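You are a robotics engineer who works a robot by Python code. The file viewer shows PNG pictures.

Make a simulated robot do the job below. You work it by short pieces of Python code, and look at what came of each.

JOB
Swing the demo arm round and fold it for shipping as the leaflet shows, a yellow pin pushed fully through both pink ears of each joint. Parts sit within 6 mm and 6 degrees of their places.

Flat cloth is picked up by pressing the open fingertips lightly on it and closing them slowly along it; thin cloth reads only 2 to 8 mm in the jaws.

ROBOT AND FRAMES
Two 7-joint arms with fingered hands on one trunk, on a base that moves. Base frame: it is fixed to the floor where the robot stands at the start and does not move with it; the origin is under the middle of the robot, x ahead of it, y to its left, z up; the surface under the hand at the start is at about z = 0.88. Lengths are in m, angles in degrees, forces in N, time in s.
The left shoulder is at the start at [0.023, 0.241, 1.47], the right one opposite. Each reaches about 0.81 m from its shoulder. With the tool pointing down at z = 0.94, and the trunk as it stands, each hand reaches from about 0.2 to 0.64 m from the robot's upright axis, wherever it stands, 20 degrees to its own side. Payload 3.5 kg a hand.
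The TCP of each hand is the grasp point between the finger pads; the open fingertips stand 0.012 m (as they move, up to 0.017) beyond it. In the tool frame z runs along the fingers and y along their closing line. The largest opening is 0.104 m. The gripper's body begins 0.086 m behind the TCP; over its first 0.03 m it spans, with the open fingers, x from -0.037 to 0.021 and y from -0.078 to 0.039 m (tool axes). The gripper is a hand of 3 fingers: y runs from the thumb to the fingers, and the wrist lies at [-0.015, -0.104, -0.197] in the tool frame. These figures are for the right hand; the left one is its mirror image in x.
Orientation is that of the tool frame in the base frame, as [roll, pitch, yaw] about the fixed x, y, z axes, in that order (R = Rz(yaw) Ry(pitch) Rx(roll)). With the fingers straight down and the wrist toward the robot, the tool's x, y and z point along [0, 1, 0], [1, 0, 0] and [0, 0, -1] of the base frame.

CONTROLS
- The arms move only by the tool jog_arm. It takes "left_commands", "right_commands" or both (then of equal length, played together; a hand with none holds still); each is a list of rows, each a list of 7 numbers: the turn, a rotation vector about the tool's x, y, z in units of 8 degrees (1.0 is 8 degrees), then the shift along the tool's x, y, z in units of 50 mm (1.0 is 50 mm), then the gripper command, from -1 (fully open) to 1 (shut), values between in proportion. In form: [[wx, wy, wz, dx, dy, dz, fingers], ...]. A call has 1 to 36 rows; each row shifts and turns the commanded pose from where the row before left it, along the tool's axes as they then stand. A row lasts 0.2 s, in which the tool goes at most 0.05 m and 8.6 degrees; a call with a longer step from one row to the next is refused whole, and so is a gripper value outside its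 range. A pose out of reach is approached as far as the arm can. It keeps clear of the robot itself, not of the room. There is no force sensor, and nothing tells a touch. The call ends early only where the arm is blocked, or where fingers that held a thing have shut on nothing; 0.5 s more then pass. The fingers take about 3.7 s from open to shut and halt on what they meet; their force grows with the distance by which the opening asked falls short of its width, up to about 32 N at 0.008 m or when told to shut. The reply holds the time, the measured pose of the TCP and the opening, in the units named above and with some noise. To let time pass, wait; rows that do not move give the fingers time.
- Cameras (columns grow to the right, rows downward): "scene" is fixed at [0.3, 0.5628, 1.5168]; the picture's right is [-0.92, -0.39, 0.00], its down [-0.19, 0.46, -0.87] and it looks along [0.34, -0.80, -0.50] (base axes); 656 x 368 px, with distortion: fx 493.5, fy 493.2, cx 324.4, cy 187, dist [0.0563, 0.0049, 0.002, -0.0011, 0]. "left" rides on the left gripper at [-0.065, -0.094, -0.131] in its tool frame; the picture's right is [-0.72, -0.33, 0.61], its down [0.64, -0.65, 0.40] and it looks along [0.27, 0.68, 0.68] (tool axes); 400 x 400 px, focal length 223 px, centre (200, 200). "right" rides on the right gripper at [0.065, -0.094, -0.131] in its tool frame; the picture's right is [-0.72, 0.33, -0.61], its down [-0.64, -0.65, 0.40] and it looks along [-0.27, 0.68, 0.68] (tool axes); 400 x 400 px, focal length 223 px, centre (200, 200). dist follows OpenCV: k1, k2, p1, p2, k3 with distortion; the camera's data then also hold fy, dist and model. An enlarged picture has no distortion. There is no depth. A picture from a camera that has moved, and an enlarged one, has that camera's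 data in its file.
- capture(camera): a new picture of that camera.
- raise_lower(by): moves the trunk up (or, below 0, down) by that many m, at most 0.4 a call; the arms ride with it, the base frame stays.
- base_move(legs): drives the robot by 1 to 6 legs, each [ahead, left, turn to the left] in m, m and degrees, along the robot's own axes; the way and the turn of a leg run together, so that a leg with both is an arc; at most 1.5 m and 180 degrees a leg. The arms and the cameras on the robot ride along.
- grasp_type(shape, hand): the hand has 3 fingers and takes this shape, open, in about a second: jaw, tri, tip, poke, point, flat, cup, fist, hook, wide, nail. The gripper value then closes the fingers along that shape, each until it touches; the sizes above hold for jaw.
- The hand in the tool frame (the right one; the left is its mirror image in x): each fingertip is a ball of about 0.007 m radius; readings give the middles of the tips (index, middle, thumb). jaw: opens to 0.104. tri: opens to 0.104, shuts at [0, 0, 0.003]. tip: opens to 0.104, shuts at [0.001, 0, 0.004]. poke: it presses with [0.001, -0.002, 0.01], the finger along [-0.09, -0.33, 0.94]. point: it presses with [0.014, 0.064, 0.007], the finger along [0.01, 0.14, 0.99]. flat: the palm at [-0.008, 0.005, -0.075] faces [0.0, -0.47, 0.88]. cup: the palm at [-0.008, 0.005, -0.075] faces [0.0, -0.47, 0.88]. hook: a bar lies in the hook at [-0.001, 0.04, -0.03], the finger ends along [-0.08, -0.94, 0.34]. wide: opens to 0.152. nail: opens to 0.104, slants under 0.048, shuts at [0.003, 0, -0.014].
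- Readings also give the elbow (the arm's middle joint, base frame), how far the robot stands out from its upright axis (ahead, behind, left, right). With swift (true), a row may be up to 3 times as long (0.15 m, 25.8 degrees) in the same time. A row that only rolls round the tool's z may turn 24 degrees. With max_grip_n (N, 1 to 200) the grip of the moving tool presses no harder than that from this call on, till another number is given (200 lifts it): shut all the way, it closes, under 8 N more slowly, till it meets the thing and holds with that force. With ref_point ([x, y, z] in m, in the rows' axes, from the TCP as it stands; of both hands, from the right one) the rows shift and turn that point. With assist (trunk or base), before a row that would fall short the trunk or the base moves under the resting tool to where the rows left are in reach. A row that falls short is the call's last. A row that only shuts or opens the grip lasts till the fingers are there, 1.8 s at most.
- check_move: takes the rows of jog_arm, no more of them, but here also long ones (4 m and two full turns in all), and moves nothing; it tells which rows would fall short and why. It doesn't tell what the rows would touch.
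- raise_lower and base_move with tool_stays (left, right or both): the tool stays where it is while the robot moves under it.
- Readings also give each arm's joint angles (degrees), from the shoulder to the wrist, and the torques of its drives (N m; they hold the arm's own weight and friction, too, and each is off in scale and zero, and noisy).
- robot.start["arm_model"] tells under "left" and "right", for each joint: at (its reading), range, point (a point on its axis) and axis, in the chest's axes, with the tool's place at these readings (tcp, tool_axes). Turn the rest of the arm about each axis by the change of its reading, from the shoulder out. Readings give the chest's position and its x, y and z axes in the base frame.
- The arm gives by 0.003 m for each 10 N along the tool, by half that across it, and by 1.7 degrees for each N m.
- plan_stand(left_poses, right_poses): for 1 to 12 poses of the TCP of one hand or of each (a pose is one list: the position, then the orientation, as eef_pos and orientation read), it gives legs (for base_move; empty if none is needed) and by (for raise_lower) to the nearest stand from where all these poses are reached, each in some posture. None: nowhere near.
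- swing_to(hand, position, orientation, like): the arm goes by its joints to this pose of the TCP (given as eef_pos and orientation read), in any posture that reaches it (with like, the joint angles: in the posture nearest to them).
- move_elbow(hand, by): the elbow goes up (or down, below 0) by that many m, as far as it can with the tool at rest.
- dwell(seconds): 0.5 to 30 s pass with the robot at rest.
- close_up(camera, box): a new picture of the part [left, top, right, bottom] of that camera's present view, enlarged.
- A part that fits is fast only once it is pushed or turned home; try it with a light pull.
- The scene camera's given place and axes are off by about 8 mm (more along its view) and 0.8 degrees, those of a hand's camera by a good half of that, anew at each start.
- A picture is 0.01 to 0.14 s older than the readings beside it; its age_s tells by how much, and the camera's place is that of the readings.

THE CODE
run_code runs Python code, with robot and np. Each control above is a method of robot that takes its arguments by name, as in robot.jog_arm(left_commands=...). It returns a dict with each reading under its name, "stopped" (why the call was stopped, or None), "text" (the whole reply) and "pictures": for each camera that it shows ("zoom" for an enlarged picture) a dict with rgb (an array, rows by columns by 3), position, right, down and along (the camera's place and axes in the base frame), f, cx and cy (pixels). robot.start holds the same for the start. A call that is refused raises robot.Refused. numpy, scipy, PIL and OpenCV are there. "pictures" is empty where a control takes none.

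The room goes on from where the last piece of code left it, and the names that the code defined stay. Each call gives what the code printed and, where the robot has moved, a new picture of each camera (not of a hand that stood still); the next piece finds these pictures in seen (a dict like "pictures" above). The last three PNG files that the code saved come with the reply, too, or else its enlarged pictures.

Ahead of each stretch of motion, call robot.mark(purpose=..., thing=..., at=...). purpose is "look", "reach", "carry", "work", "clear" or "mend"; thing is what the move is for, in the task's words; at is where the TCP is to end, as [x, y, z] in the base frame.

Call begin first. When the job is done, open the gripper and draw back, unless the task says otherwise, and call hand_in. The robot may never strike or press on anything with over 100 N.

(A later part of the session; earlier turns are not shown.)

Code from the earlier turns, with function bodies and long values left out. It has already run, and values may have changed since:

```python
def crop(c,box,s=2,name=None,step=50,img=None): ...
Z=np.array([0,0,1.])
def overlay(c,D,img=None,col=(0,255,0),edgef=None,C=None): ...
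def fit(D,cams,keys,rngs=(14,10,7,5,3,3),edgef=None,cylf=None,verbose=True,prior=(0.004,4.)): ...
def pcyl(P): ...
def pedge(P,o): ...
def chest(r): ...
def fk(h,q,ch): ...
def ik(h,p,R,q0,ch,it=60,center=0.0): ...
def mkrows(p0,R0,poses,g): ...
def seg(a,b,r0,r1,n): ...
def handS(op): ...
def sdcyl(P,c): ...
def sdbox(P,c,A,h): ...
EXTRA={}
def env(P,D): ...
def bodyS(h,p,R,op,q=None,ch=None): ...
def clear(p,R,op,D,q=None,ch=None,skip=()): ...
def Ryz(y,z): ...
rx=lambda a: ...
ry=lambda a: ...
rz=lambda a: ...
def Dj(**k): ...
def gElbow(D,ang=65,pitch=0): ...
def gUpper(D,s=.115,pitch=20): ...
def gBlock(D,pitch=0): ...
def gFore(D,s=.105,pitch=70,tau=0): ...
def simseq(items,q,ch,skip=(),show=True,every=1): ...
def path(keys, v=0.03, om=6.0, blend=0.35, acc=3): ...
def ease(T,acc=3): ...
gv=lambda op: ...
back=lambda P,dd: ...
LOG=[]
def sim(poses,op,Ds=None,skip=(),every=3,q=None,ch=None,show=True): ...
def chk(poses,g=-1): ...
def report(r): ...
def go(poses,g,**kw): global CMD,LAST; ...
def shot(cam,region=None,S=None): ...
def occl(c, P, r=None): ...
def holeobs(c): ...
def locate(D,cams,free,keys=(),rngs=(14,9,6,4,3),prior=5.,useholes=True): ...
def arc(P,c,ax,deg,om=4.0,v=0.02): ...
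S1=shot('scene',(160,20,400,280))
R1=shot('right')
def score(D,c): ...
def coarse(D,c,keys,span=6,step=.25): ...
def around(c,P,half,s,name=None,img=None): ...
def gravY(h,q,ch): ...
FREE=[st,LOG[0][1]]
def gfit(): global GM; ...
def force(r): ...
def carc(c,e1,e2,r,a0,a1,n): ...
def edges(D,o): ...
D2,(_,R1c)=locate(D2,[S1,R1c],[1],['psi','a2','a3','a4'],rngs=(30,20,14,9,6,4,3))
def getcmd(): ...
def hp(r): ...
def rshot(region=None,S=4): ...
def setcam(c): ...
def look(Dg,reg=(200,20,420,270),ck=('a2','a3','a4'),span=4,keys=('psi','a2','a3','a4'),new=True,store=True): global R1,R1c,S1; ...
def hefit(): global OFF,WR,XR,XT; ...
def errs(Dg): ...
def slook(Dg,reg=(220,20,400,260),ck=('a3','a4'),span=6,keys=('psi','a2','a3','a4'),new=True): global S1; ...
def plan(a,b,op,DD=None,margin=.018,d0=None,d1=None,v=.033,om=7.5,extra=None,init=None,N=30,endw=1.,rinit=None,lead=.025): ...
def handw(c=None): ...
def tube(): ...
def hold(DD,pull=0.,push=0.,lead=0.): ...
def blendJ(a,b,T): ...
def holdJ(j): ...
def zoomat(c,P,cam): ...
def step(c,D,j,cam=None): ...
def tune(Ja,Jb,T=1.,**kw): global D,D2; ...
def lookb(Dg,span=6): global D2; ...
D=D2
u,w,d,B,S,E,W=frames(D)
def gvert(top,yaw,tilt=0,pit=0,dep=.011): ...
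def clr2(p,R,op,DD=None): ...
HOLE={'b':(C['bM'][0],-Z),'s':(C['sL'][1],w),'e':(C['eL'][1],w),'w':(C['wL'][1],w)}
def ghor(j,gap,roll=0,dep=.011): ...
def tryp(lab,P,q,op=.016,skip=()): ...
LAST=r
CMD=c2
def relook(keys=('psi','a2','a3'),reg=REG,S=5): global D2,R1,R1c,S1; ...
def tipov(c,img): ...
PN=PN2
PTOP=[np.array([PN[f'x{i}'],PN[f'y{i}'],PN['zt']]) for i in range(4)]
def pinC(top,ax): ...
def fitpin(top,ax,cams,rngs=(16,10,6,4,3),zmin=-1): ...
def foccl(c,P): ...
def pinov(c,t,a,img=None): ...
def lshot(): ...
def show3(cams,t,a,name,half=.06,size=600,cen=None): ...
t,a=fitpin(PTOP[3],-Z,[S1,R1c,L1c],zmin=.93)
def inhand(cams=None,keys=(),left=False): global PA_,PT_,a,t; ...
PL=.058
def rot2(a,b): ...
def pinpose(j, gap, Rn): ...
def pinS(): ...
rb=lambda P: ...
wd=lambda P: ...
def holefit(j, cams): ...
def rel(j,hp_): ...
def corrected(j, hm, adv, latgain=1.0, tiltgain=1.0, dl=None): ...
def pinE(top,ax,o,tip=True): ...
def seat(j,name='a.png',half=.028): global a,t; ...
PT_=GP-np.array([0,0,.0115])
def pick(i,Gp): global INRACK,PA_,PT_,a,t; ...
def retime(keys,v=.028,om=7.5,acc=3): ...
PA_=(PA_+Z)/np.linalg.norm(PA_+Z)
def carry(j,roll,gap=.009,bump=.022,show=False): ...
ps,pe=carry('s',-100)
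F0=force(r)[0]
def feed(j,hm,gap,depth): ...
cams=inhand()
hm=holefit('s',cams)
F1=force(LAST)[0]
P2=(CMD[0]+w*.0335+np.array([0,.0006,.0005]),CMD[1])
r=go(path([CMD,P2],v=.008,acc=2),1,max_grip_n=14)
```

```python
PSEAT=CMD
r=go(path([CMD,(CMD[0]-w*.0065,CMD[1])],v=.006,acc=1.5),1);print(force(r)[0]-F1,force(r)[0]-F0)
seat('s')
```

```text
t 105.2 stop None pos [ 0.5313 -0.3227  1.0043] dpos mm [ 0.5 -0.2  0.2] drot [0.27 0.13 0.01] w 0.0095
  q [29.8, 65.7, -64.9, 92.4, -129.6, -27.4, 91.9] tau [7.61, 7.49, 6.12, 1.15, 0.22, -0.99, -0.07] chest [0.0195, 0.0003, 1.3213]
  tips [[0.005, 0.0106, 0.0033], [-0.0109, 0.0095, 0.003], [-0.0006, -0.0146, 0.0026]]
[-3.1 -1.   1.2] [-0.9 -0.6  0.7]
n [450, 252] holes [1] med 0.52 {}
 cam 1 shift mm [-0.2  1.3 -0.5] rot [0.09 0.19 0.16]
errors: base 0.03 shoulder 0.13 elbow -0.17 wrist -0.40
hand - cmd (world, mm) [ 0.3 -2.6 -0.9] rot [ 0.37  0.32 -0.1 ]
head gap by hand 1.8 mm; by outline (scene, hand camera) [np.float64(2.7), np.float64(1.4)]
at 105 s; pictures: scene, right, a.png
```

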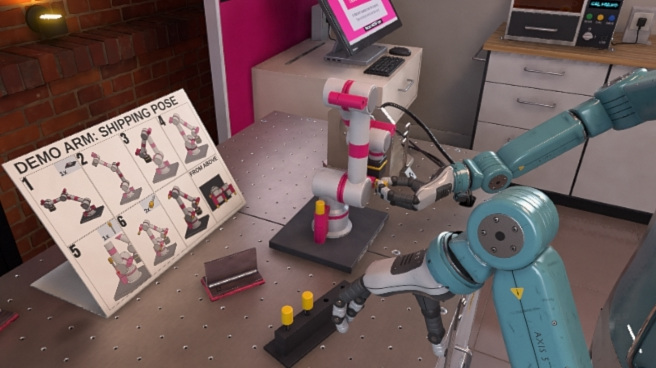

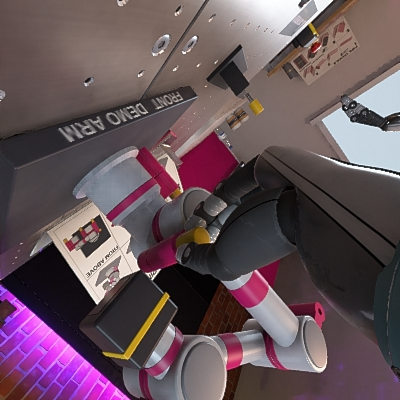

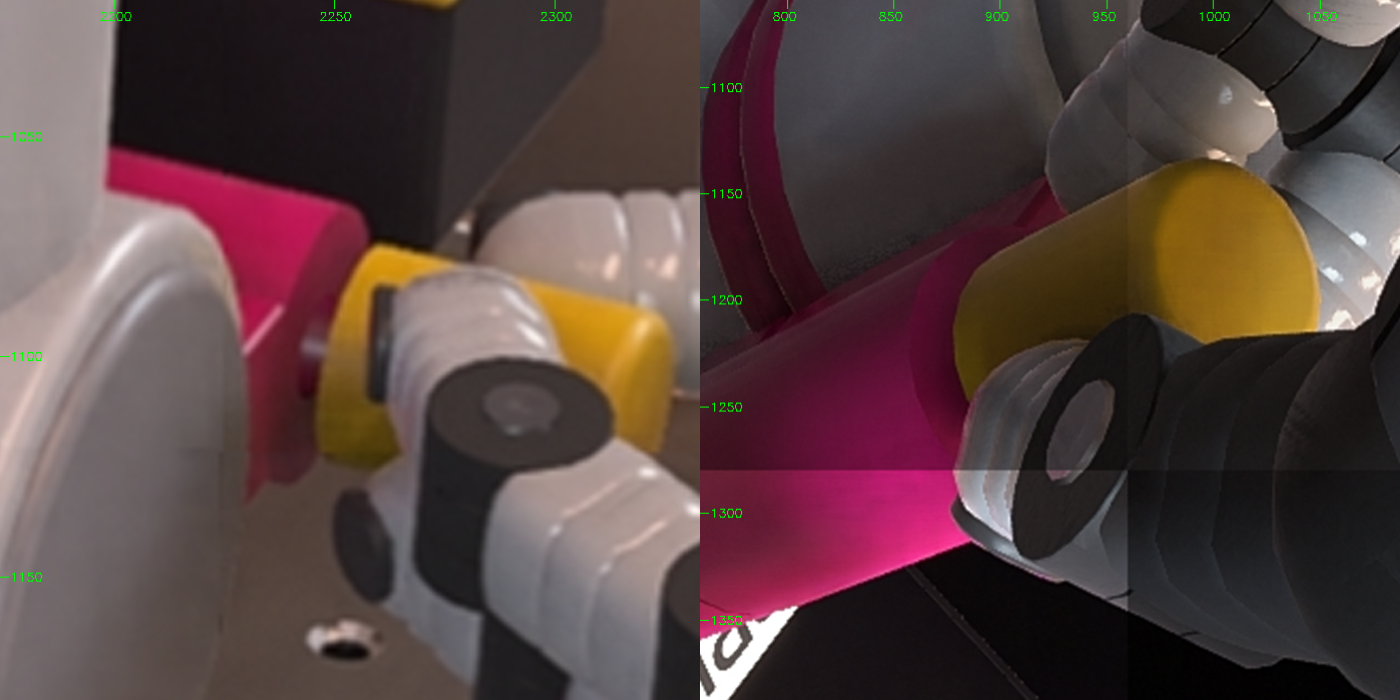

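```python
PH=(PSEAT[0]-w*.001,PSEAT[1])
r=go(path([CMD,PH],v=.006,acc=1.5),1);print(force(r)[0]-F0)
def release(j):
    robot.mark(purpose='clear',thing='yellow pin in the %s ears'%{'s':'shoulder','e':'elbow','w':'wrist'}[j],at=(CMD[0]-w*.05).tolist())
    Pn=(CMD[0]-w*.0015,CMD[1]);r=go([Pn,Pn,Pn],[1,gv(.036),gv(.036)]);EXTRA['p'+j]=(HOLE[j][0],HOLE[j][0]-w*.024,.009);seat(j)
release('s')
def nextpin(i,yaw):
    Gp=gvert(PTOP[i],yaw,0,dep=.0115)
    ps=plan(wd(CMD),(Gp[0]+Z*.038,Gp[1]),.036,d0=-w,d1=-Z,margin=.025,endw=.8,lead=.018,init=[-.04,0,.01]);q=sim(ps,.036,every=3);chk([rb(P) for P in ps]);return Gp,ps
GC,ps=nextpin(1,22)
```

```text
t 105.9 stop None pos [ 0.5332 -0.3222  1.0043] dpos mm [-3.1  0.7  0.2] drot [0.27 0.03 0.12] w 0.0095
  q [30.8, 65.1, -65.6, 91.3, -130.5, -27.5, 93.0] tau [9.36, 6.76, 6.39, -0.36, 0.29, -0.65, 0.01] chest [0.0176, -0.0, 1.3217]
  tips [[0.005, 0.0106, 0.0033], [-0.0114, 0.0082, 0.0033], [-0.0009, -0.0139, 0.0026]]
[ 5.  -0.4 -1.4]
t 107.6 stop None pos [ 0.5332 -0.3235  1.005 ] dpos mm [-1.6 -0.7  0.9] drot [0.27 0.13 0.01] w 0.0358
  q [30.8, 65.2, -65.6, 91.3, -130.4, -27.5, 93.0] tau [7.6, 6.7, 5.81, 0.99, 0.18, -0.86, -0.01] chest [0.0199, -0.0001, 1.3205]
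  tips [[0.0064, 0.0243, 0.0038], [-0.0106, 0.0247, 0.0037], [0.0002, -0.0257, 0.0033]]
n [427, 248] holes [1] med 0.55 {}
 cam 1 shift mm [ 0.6  1.4 -0.4] rot [0.11 0.13 0.11]
errors: base 0.03 shoulder 0.13 elbow -0.17 wrist -0.40
hand - cmd (world, mm) [ 0.4 -3.5 -1.2] rot [ 0.36  0.3  -0.15]
head gap by hand -2.3 mm; by outline (scene, hand camera) [np.float64(-0.4), np.float64(-1.1)]
0 [ 0.528 -0.325  1.004] [  29.   66.  -65.   93. -129.  -28.   91.] err 0.0 reach 0.442 (0.0093, 'ps', 'idx')
3 [ 0.51  -0.275  1.005] [ 13.  60. -44. 109. -69. -14.  37.] err 0.0 reach 0.384 (0.0147, 'ps', 'th')
6 [ 0.517 -0.214  1.004] [ 34.  55. -65. 116. -22. -36.  13.] err 0.0 reach 0.357 (0.0372, 'S', 'th')
9 [ 0.529 -0.153  1.002] [ 42.  42. -66. 113.  -1. -54.  13.] err 0.0 reach 0.367 (0.0735, 'S', 'th')
12 [ 0.54  -0.09   1.002] [ 47.  27. -62. 104.  12. -67.  18.] err 0.0 reach 0.402 (0.0632, 'rack', 'th')
15 [ 0.55  -0.028  1.002] [ 51.  13. -56.  90.  21. -73.  26.] err 0.0 reach 0.452 (0.0275, 'pin1', 'idx')
18 [0.556 0.005 0.997] [ 53.   6. -53.  79.  24. -74.  30.] err 0.0 reach 0.483 (0.024, 'pin1', 'idx')
rows 19 worst (0.0026, 'ps', 'th') ikerr 0.0001
every row is in reach
at 108 s; pictures: scene, right, a.png
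```

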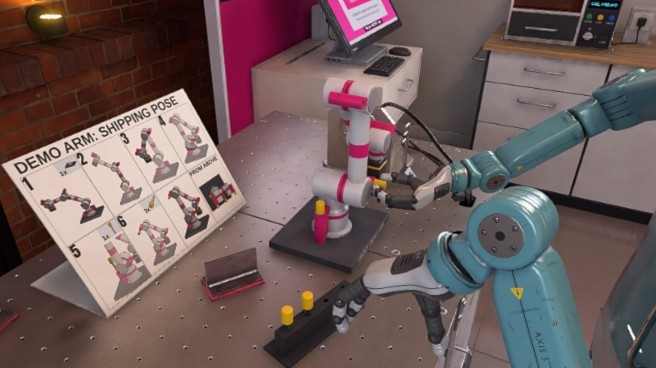

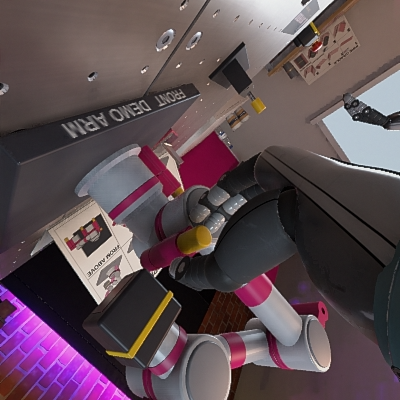

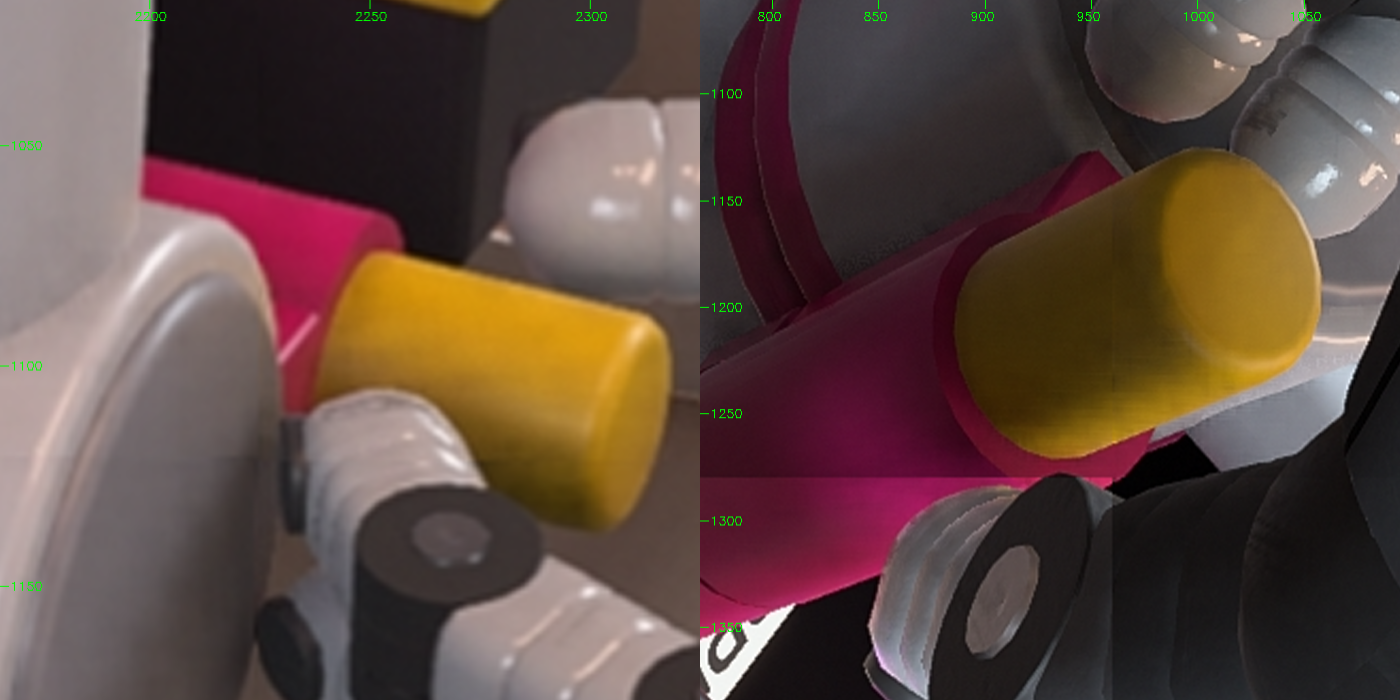

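```python
def nextpin(i,yaw):
    Gp=gvert(PTOP[i],yaw,0,dep=.0115);c0=wd(CMD);c1=(c0[0]-w*.034,c0[1])
    pp=plan(c1,(Gp[0]+Z*.038,Gp[1]),.036,d0=-w,d1=-Z,margin=.028,endw=.7,lead=.012,init=[-.02,0,.02],v=.008,om=2)
    ps=retime([c0,c1]+pp,v=.033,om=8);q=sim(ps,.036,show=False);chk([rb(P) for P in ps]);print([int(1000*clear(*P,.036,D)[0]) for P in ps]);return Gp,ps
GC,ps=nextpin(1,22)
assert min(clear(*P,.036,D)[0] for P in ps)>.006
robot.mark(purpose='reach',thing='yellow pin (for the elbow joint)',at=rb(GC)[0].tolist())
r=go([rb(P) for P in ps],gv(.036))
relook(keys=())
PN2=fit(PN,[S1,R1c],['x0','y0','x1','y1'],rngs=(6,4,3,2),edgef=pedge,cylf=pcyl)
crop(S1,(1600,1000,2500,2000),.9,'b.png',100,tipov(S1,overlay(S1,PN2,edgef=pedge,C=pcyl(PN2))))
```

```text
rows 19 worst (0.0082, 'ps', 'idx') ikerr 0.0002
every row is in reach
[8, 13, 19, 21, 30, 40, 47, 50, 59, 74, 69, 68, 64, 52, 37, 27, 25, 25, 24]
t 111.8 stop None pos [0.5561 0.0071 0.999 ] dpos mm [ 0.  -1.1  2. ] drot [-0.02  0.32  0.  ] w 0.0358
  q [51.6, 4.5, -49.9, 78.8, 22.5, -75.1, 27.9] tau [14.3, -2.42, 4.23, 3.04, -0.21, 0.55, -0.02] chest [0.02, -0.0001, 1.3201]
  tips [[0.0064, 0.0243, 0.0038], [-0.0106, 0.0253, 0.0041], [0.0002, -0.0257, 0.0033]]
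n [207, 108] holes [51] med 0.43 {}
 cam 1 shift mm [1.5 0.8 0.2] rot [-0.07  0.21 -0.01]
errors: base 0.03 shoulder 0.13 elbow -0.17 wrist -0.40
hand - cmd (world, mm) [ 1.8 -3.7  0.7] rot [ 0.01  0.35 -0.22]
222 med 0.45 {'x0': 0.573, 'y0': 0.0468, 'x1': 0.5572, 'y1': 0.0048}
at 112 s; pictures: scene, right, b.png
```

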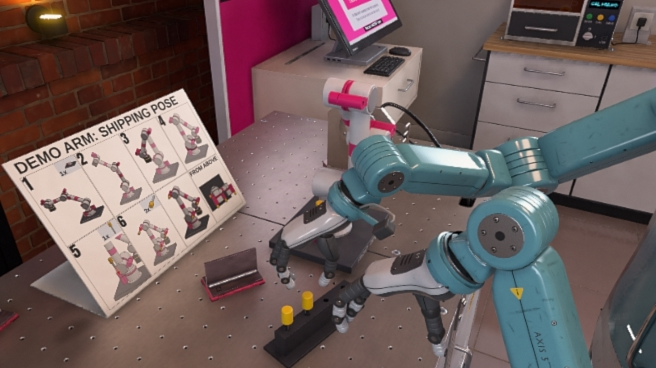

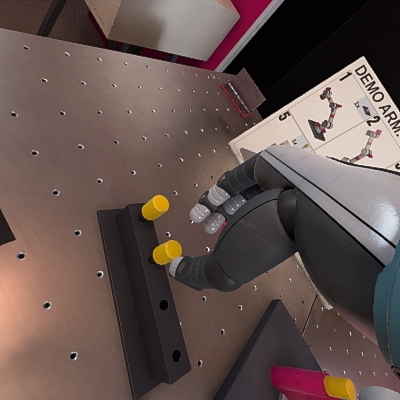

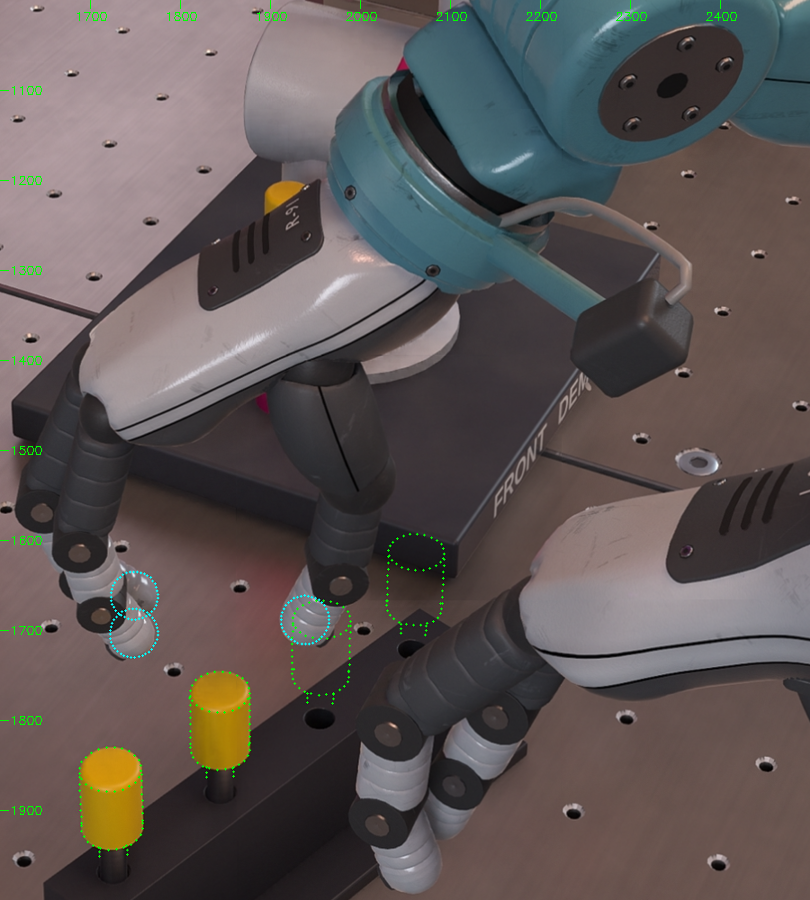

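```python
OL=np.array([.0015,-.0037,.0004])
pick(1,GC)
print(PT_,PA_)
```

```text
t 114.7 stop None pos [0.5565 0.0079 0.9602] dpos mm [ 1.6 -0.5  1.8] drot [-0.07  0.19  0.  ] w 0.0101
  q [48.5, 4.3, -51.1, 75.2, 20.3, -69.3, 27.7] tau [13.84, -2.64, 4.18, 3.08, -0.18, 0.52, -0.02] chest [0.02, -0.0001, 1.3201]
  tips [[0.0057, 0.011, 0.0038], [-0.0106, 0.0114, 0.004], [0.001, -0.0143, 0.0026]]
n [318, 76] holes [43] med 0.5 {}
 cam 1 shift mm [0.4 1.  0.2] rot [-0.08  0.16 -0.03]
errors: base 0.03 shoulder 0.13 elbow -0.17 wrist -0.40
hand - cmd (world, mm) [ 1.5 -3.6  0.1] rot [-0.08  0.17 -0.22]
n [35] holes [18] med 0.12 {}
 cam 0 shift mm [ 0.2 -1.   0.8] rot [ 0.05  0.15 -0.17]
pin fit n [52, 41, 46] med 0.4 sd [0.08 0.04 0.09 0.26 0.17] top [0.5569 0.0032 0.967 ] ax [-0.0023  0.0295 -0.9996] | in tool top [-1.7 -0.2 -8.6] ax [0.0284 0.0121 0.9995]
[-0.0017 -0.0002 -0.0086] [0.0284 0.0121 0.9995]
at 115 s; pictures: scene, right, a.png
```

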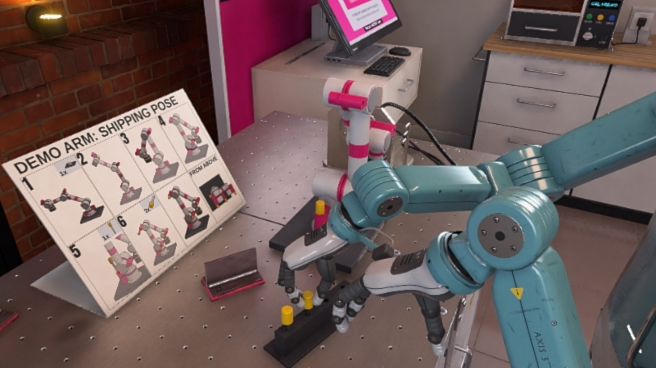

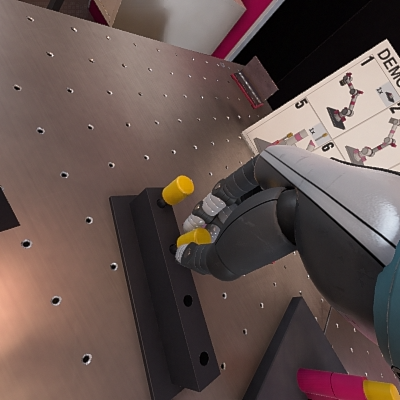

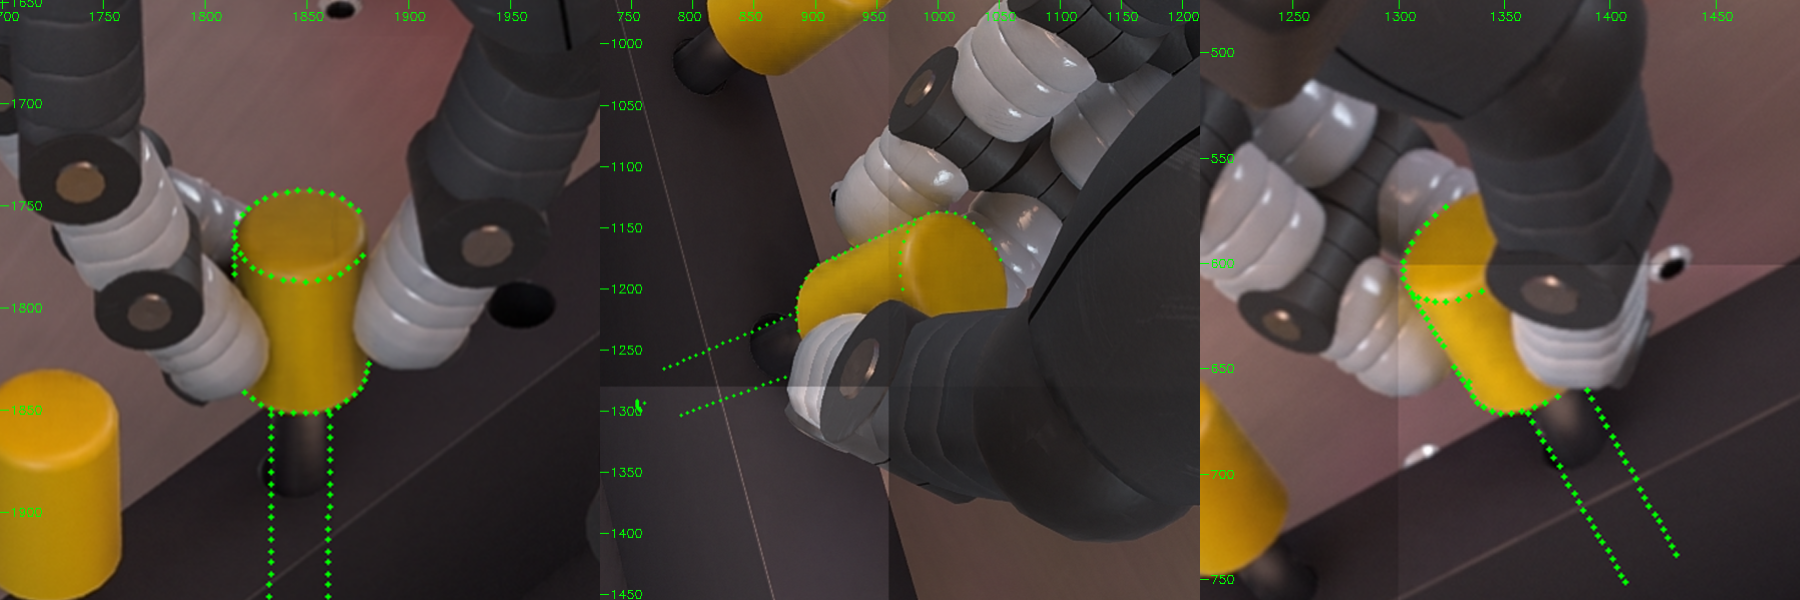

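```python
PA_=(PA_+Z);PA_/=np.linalg.norm(PA_)
PLN={}
for roll in (0,-30,-60):
    print('--- roll',roll)
    ps,pe=carry('e',roll);PLN[roll]=(ps,pe);print(len(ps),ps[-1][0],pe[0])
```

```text
--- roll 0
rows 20 worst (0.011, 'pin0', 'idx') ikerr 0.0
rows 5 worst (0.005, 'eL', 'th') ikerr 0.0
every row is in reach
pin clearance [-15, -15, 4, 30, 47, 66, 86, 102, 118, 134, 135, 118, 103, 88, 72, 50, 27, 10, 9, 8]
20 [ 0.4737 -0.2249  1.2118] [ 0.5406 -0.2291  1.2118]
--- roll -30
rows 19 worst (0.0111, 'pin0', 'idx') ikerr 0.0
rows 5 worst (0.005, 'eL', 'th') ikerr 0.0
every row is in reach
pin clearance [-15, -15, 6, 33, 52, 74, 91, 108, 125, 142, 126, 109, 92, 75, 52, 27, 10, 9, 8]
19 [ 0.4737 -0.225   1.2109] [ 0.5406 -0.2293  1.2109]
--- roll -60
rows 20 worst (0.011, 'pin0', 'idx') ikerr 0.0
rows 5 worst (0.005, 'eL', 'th') ikerr 0.0
every row is in reach
pin clearance [-15, -15, 5, 31, 51, 70, 87, 103, 119, 135, 134, 118, 101, 86, 66, 44, 22, 9, 9, 8]
20 [ 0.4737 -0.2256  1.2103] [ 0.5406 -0.2298  1.2103]
at 115 s; pictures: scene
```

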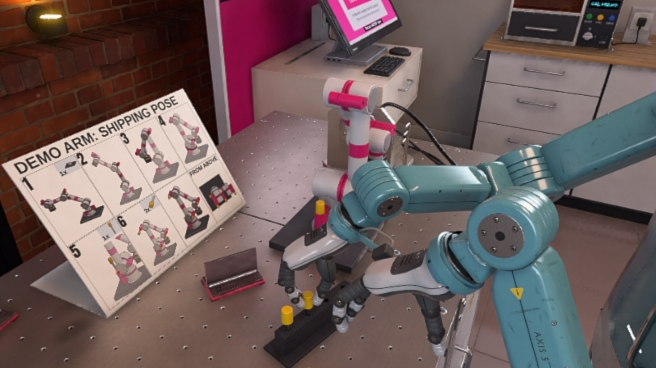

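```python
for roll in (0,-30):
    ps,pe=PLN[roll];print(roll,ps[-1][1].round(2))
    q=sim(ps,.012,every=3,show=True)
print([j['range'] for j in robot.start['arm_model']['right']['joints']] if 'joints' in robot.start['arm_model']['right'] else robot.start['arm_model']['right'].keys())
```

```text
0 [[ 0.08  0.01  1.  ]
 [ 1.   -0.   -0.08]
 [-0.    1.   -0.01]]
0 [0.556 0.005 0.965] [ 49.   5. -51.  76.  21. -70.  28.] err 0.0 reach 0.492 (0.011, 'pin0', 'idx')
3 [0.555 0.002 1.03 ] [ 53.   6. -49.  84.  23. -79.  28.] err 0.0 reach 0.47 (0.046, 'left', 'cam')
6 [ 0.539 -0.04   1.083] [ 46.  16. -48. 108.  11. -80.  36.] err 0.0 reach 0.388 (0.062, 'left', 'cam')
9 [ 0.521 -0.087  1.118] [ 36.  26. -47. 124.  -8. -72.  44.] err 0.0 reach 0.322 (0.0675, 'left', 'cam')
12 [ 0.504 -0.135  1.151] [ 24.  34. -44. 132. -32. -60.  56.] err 0.0 reach 0.289 (0.0827, 'eL', 'mid')
15 [ 0.485 -0.183  1.185] [ 10.  37. -37. 132. -64. -49.  77.] err 0.0 reach 0.288 (0.0638, 'eL', 'mid')
18 [ 0.472 -0.222  1.21 ] [  4.  38. -32. 127. -92. -50. 102.] err 0.0 reach 0.311 (0.0727, 'eL', 'mid')
19 [ 0.474 -0.225  1.212] [  5.  38. -33. 126. -94. -51. 105.] err 0.0 reach 0.316 (0.0716, 'eL', 'idx')
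rows 20 worst (0.011, 'pin0', 'idx') ikerr 0.0
-30 [[ 0.07  0.04  1.  ]
 [ 0.86  0.5  -0.08]
 [-0.5   0.87  0.  ]]
0 [0.556 0.005 0.965] [ 49.   5. -51.  76.  21. -70.  28.] err 0.0 reach 0.492 (0.0111, 'pin0', 'idx')
3 [0.555 0.001 1.033] [ 53.   6. -49.  85.  23. -80.  28.] err 0.0 reach 0.468 (0.047, 'left', 'cam')
6 [ 0.537 -0.045  1.086] [ 48.  18. -50. 109.  12. -81.  32.] err 0.0 reach 0.384 (0.0608, 'left', 'cam')
9 [ 0.519 -0.095  1.123] [ 40.  30. -51. 126.  -5. -72.  35.] err 0.0 reach 0.316 (0.0824, 'left', 'cam')
12 [ 0.5   -0.146  1.159] [ 28.  43. -48. 134. -29. -57.  43.] err 0.0 reach 0.279 (0.084, 'eL', 'mid')
15 [ 0.479 -0.198  1.193] [ 12.  51. -38. 134. -64. -42.  66.] err 0.0 reach 0.28 (0.0661, 'eL', 'mid')
18 [ 0.474 -0.225  1.211] [  6.  53. -33. 129. -90. -41.  89.] err 0.0 reach 0.303 (0.0716, 'eL', 'idx')
rows 19 worst (0.0111, 'pin0', 'idx') ikerr 0.0
dict_keys(['at', 'range', 'point', 'axis', 'slides', 'tcp', 'tool_axes'])
at 115 s; pictures: none, as the robot has not moved
```

```python
print(robot.start['arm_model']['right']['range'])
ps,pe=PLN[-30]
robot.mark(purpose='carry',thing='yellow pin to the elbow ears',at=rb(ps[-1])[0].tolist())
r=go([rb(P) for P in ps],1);F0=force(r)[0]
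cams=inhand();hm=holefit('e',cams);g,lat=rel('e',hm);show3(cams,t,a,'a.png',.06,800,cen=t+a*.05)
```

```text
[[-66.0, 170.0], [-23.0, 147.0], [-147.0, 147.0], [2.0, 144.0], [-164.0, 164.0], [-115.0, 115.0], [-172.0, 172.0]]
t 119.0 stop None pos [ 0.4706 -0.2228  1.2119] dpos mm [-1.6 -1.5  1.4] drot [0.   0.02 0.15] w 0.0081
  q [8.8, 55.5, -36.8, 129.4, -89.1, -44.4, 88.1] tau [6.37, 5.35, 5.22, 2.65, -0.48, -0.54, 0.05] chest [0.02, -0.001, 1.3199]
  tips [[0.0057, 0.011, 0.0038], [-0.011, 0.0112, 0.0029], [0.001, -0.0143, 0.0026]]
n [425, 152] holes [0] med 0.5 {}
 cam 1 shift mm [1.  2.8 0.8] rot [ 0.07  0.43 -0.32]
errors: base 0.03 shoulder 0.13 elbow -0.17 wrist -0.40
hand - cmd (world, mm) [ 0.6 -4.3 -0.5] rot [ 0.23  0.46 -0.37]
pin fit n [91, 88] med 0.3 sd [0.1  0.04 0.06 0.06 0.06] top [ 0.4646 -0.2261  1.211 ] ax [ 0.9938 -0.1099  0.0196] | in tool top [-1.5  0.1 -8.2] ax [-0.0348  0.0101  0.9993]
mouth shift [-0.84  0.07 -0.33] [81, 74] 0.51
tip gap 8.7 mm, head gap 66.7 mm tip off [-0.26 -4.08  1.28] at mouth [-0.28 -4.49  1.45] tilt [-0.07 -1.12 -2.68]
at 119 s; pictures: scene, right, a.png
```

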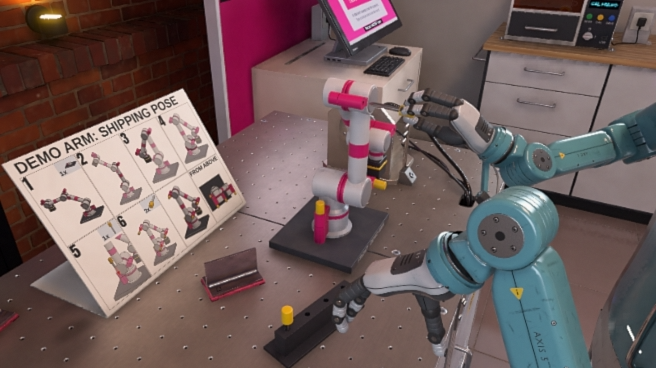

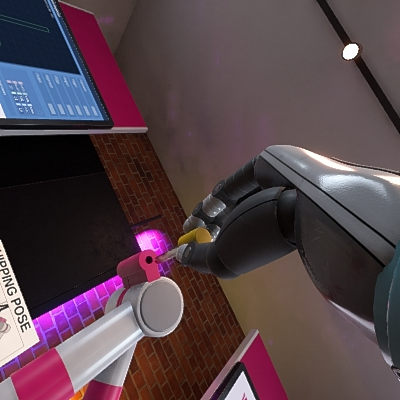

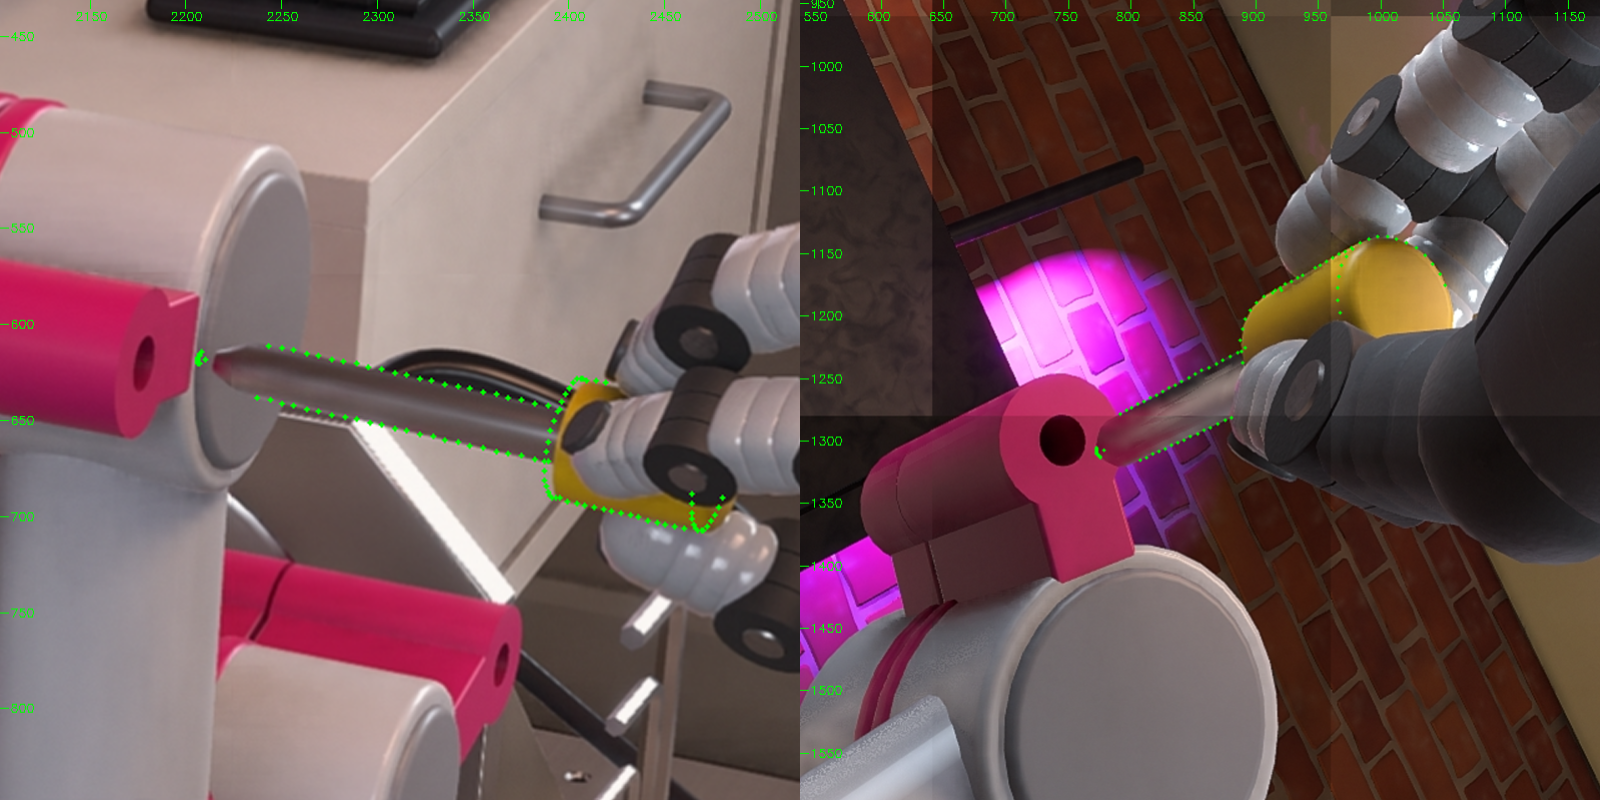

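```python
feed('e',hm,g,.030)
cams=inhand();hm2=holefit('e',cams);g,lat=rel('e',hm2);show3(cams,t,a,'a.png',.06,800,cen=t+a*.05)
```

```text
t 120.8 stop None pos [ 0.5105 -0.2241  1.2106] dpos mm [-0.2 -0.9 -0.1] drot [ 0.08 -0.07 -0.23] w 0.0077
  q [15.5, 53.2, -36.8, 122.3, -89.0, -38.2, 94.0] tau [7.22, 4.94, 5.35, 2.72, -0.2, -0.44, -0.03] chest [0.0201, -0.001, 1.3199]
  tips [[0.0057, 0.011, 0.0038], [-0.0107, 0.0115, 0.0045], [0.001, -0.0143, 0.0026]]
force [ 0.1  0.3 -0.9]
n [416, 133] holes [0] med 0.52 {}
 cam 1 shift mm [0.5 2.9 1.3] rot [ 0.12  0.49 -0.34]
errors: base 0.03 shoulder 0.13 elbow -0.17 wrist -0.40
hand - cmd (world, mm) [ 1.4 -3.6 -0.5] rot [ 0.34  0.38 -0.63]
pin fit n [74, 43] med 0.53 sd [0.09 0.05 0.07 0.21 0.15] top [ 0.5029 -0.2274  1.2119] ax [ 0.9971 -0.0749 -0.0125] | in tool top [-1.7  0.7 -9.2] ax [-0.0341 -0.0055  0.9994]
mouth shift [-0.78 -0.03 -0.23] [77, 50] 0.59
tip gap -29.6 mm, head gap 28.4 mm tip off [ 0.    0.01 -0.56] at mouth [ 0.02  0.36 -0.19] tilt [ 0.05  0.71 -0.67]
at 121 s; pictures: scene, right, a.png
```

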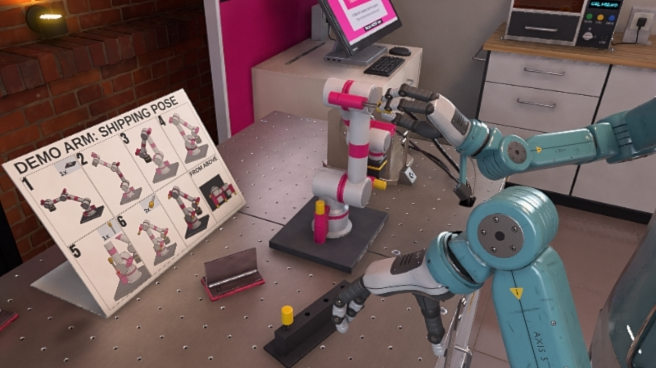

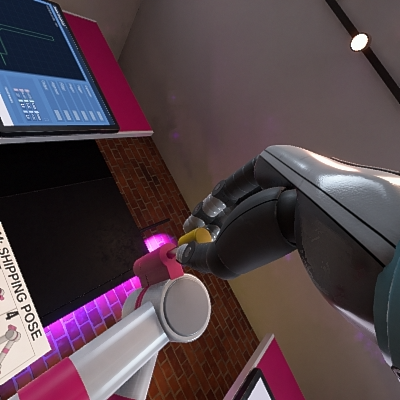

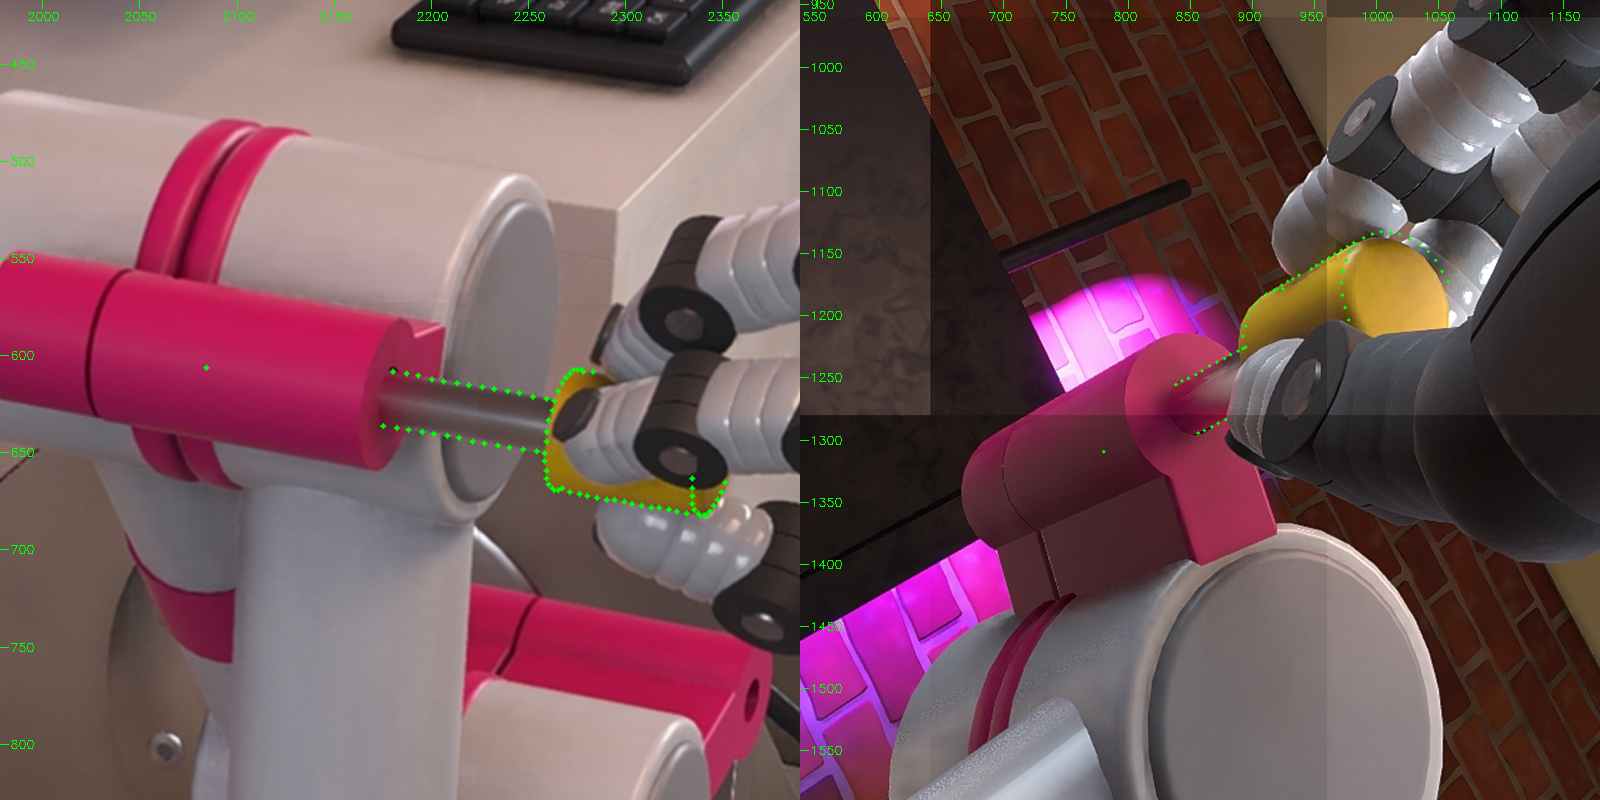

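```python
HOLE['e']=((hm+hm2)/2,w)
r=go(path([CMD,(CMD[0]+w*(g+PL+.0035),CMD[1])],v=.008,acc=2),1,max_grip_n=14);print('force',force(r)[0]-F0)
seat('e')
```

```text
t 122.5 stop None pos [ 0.5388 -0.2247  1.2107] dpos mm [-3.7  0.5 -0. ] drot [ 0.08 -0.15 -0.08] w 0.0077
  q [20.5, 50.1, -37.5, 116.1, -90.6, -35.1, 97.2] tau [8.73, 5.09, 6.35, 1.96, 0.05, -0.36, -0.01] chest [0.0182, 0.0002, 1.3193]
  tips [[0.006, 0.0103, 0.0039], [-0.0122, 0.0108, 0.004], [-0.001, -0.0127, 0.0026]]
force [ 5.2  0.9 -0.4]
n [377, 109] holes [0] med 0.5 {}
 cam 1 shift mm [1.6 1.1 0.2] rot [ 0.04  0.29 -0.21]
errors: base 0.03 shoulder 0.13 elbow -0.17 wrist -0.40
hand - cmd (world, mm) [-1.3 -3.5 -0.8] rot [ 0.24  0.04 -0.47]
head gap by hand -0.9 mm; by outline (scene, hand camera) [np.float64(-1.4), np.float64(-1.0)]
at 122 s; pictures: scene, right, a.png
```

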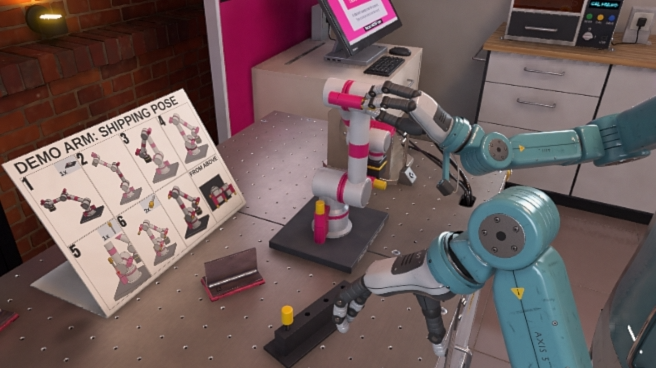

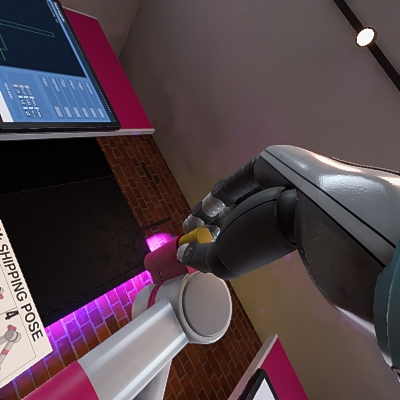

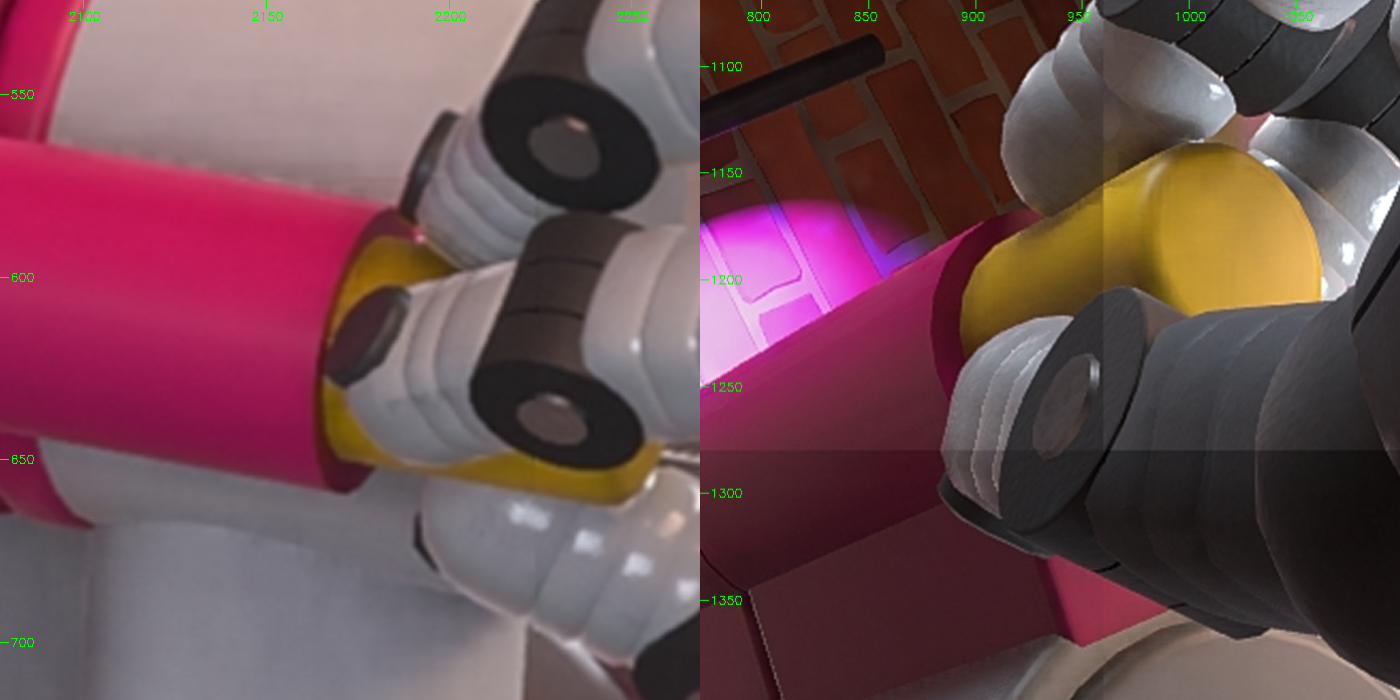

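```python
pw,Rw=handw();cl=clear(pw,Rw,.036,D);print(cl)
if cl[0]>.001:
    release('e')
    for yaw in (40,30):
        Gp,ps=nextpin(0,yaw)
        if yaw==40: GD,psD=Gp,ps
```

```text
(0.0085, 'E', 'th')
t 124.3 stop None pos [ 0.5413 -0.2262  1.2115] dpos mm [ 0.3 -1.1  0.8] drot [ 0.09  0.11 -0.03] w 0.0331
  q [20.5, 50.1, -37.4, 116.0, -90.5, -35.0, 97.1] tau [8.05, 5.0, 5.65, 2.49, -0.22, -0.53, 0.03] chest [0.0195, -0.0005, 1.3192]
  tips [[0.0078, 0.025, 0.0053], [-0.0108, 0.0268, 0.0039], [-0.0001, -0.0258, 0.003]]
n [339, 111] holes [0] med 0.5 {}
 cam 1 shift mm [-0.1  1.9  1. ] rot [ 0.1   0.53 -0.11]
errors: base 0.03 shoulder 0.13 elbow -0.17 wrist -0.40
hand - cmd (world, mm) [ 1.3 -4.2 -0.6] rot [ 0.21  0.38 -0.48]
head gap by hand -2.0 mm; by outline (scene, hand camera) [np.float64(-0.2), np.float64(-1.7)]
rows 17 worst (0.0082, 'pe', 'th') ikerr 0.0
every row is in reach
[8, 12, 17, 27, 48, 71, 93, 103, 108, 109, 97, 89, 78, 57, 40, 29, 24]
rows 17 worst (0.0082, 'pe', 'th') ikerr 0.0
every row is in reach
[8, 12, 17, 26, 47, 70, 92, 106, 110, 95, 84, 78, 64, 44, 29, 22, 21]
at 124 s; pictures: scene, right, a.png
```

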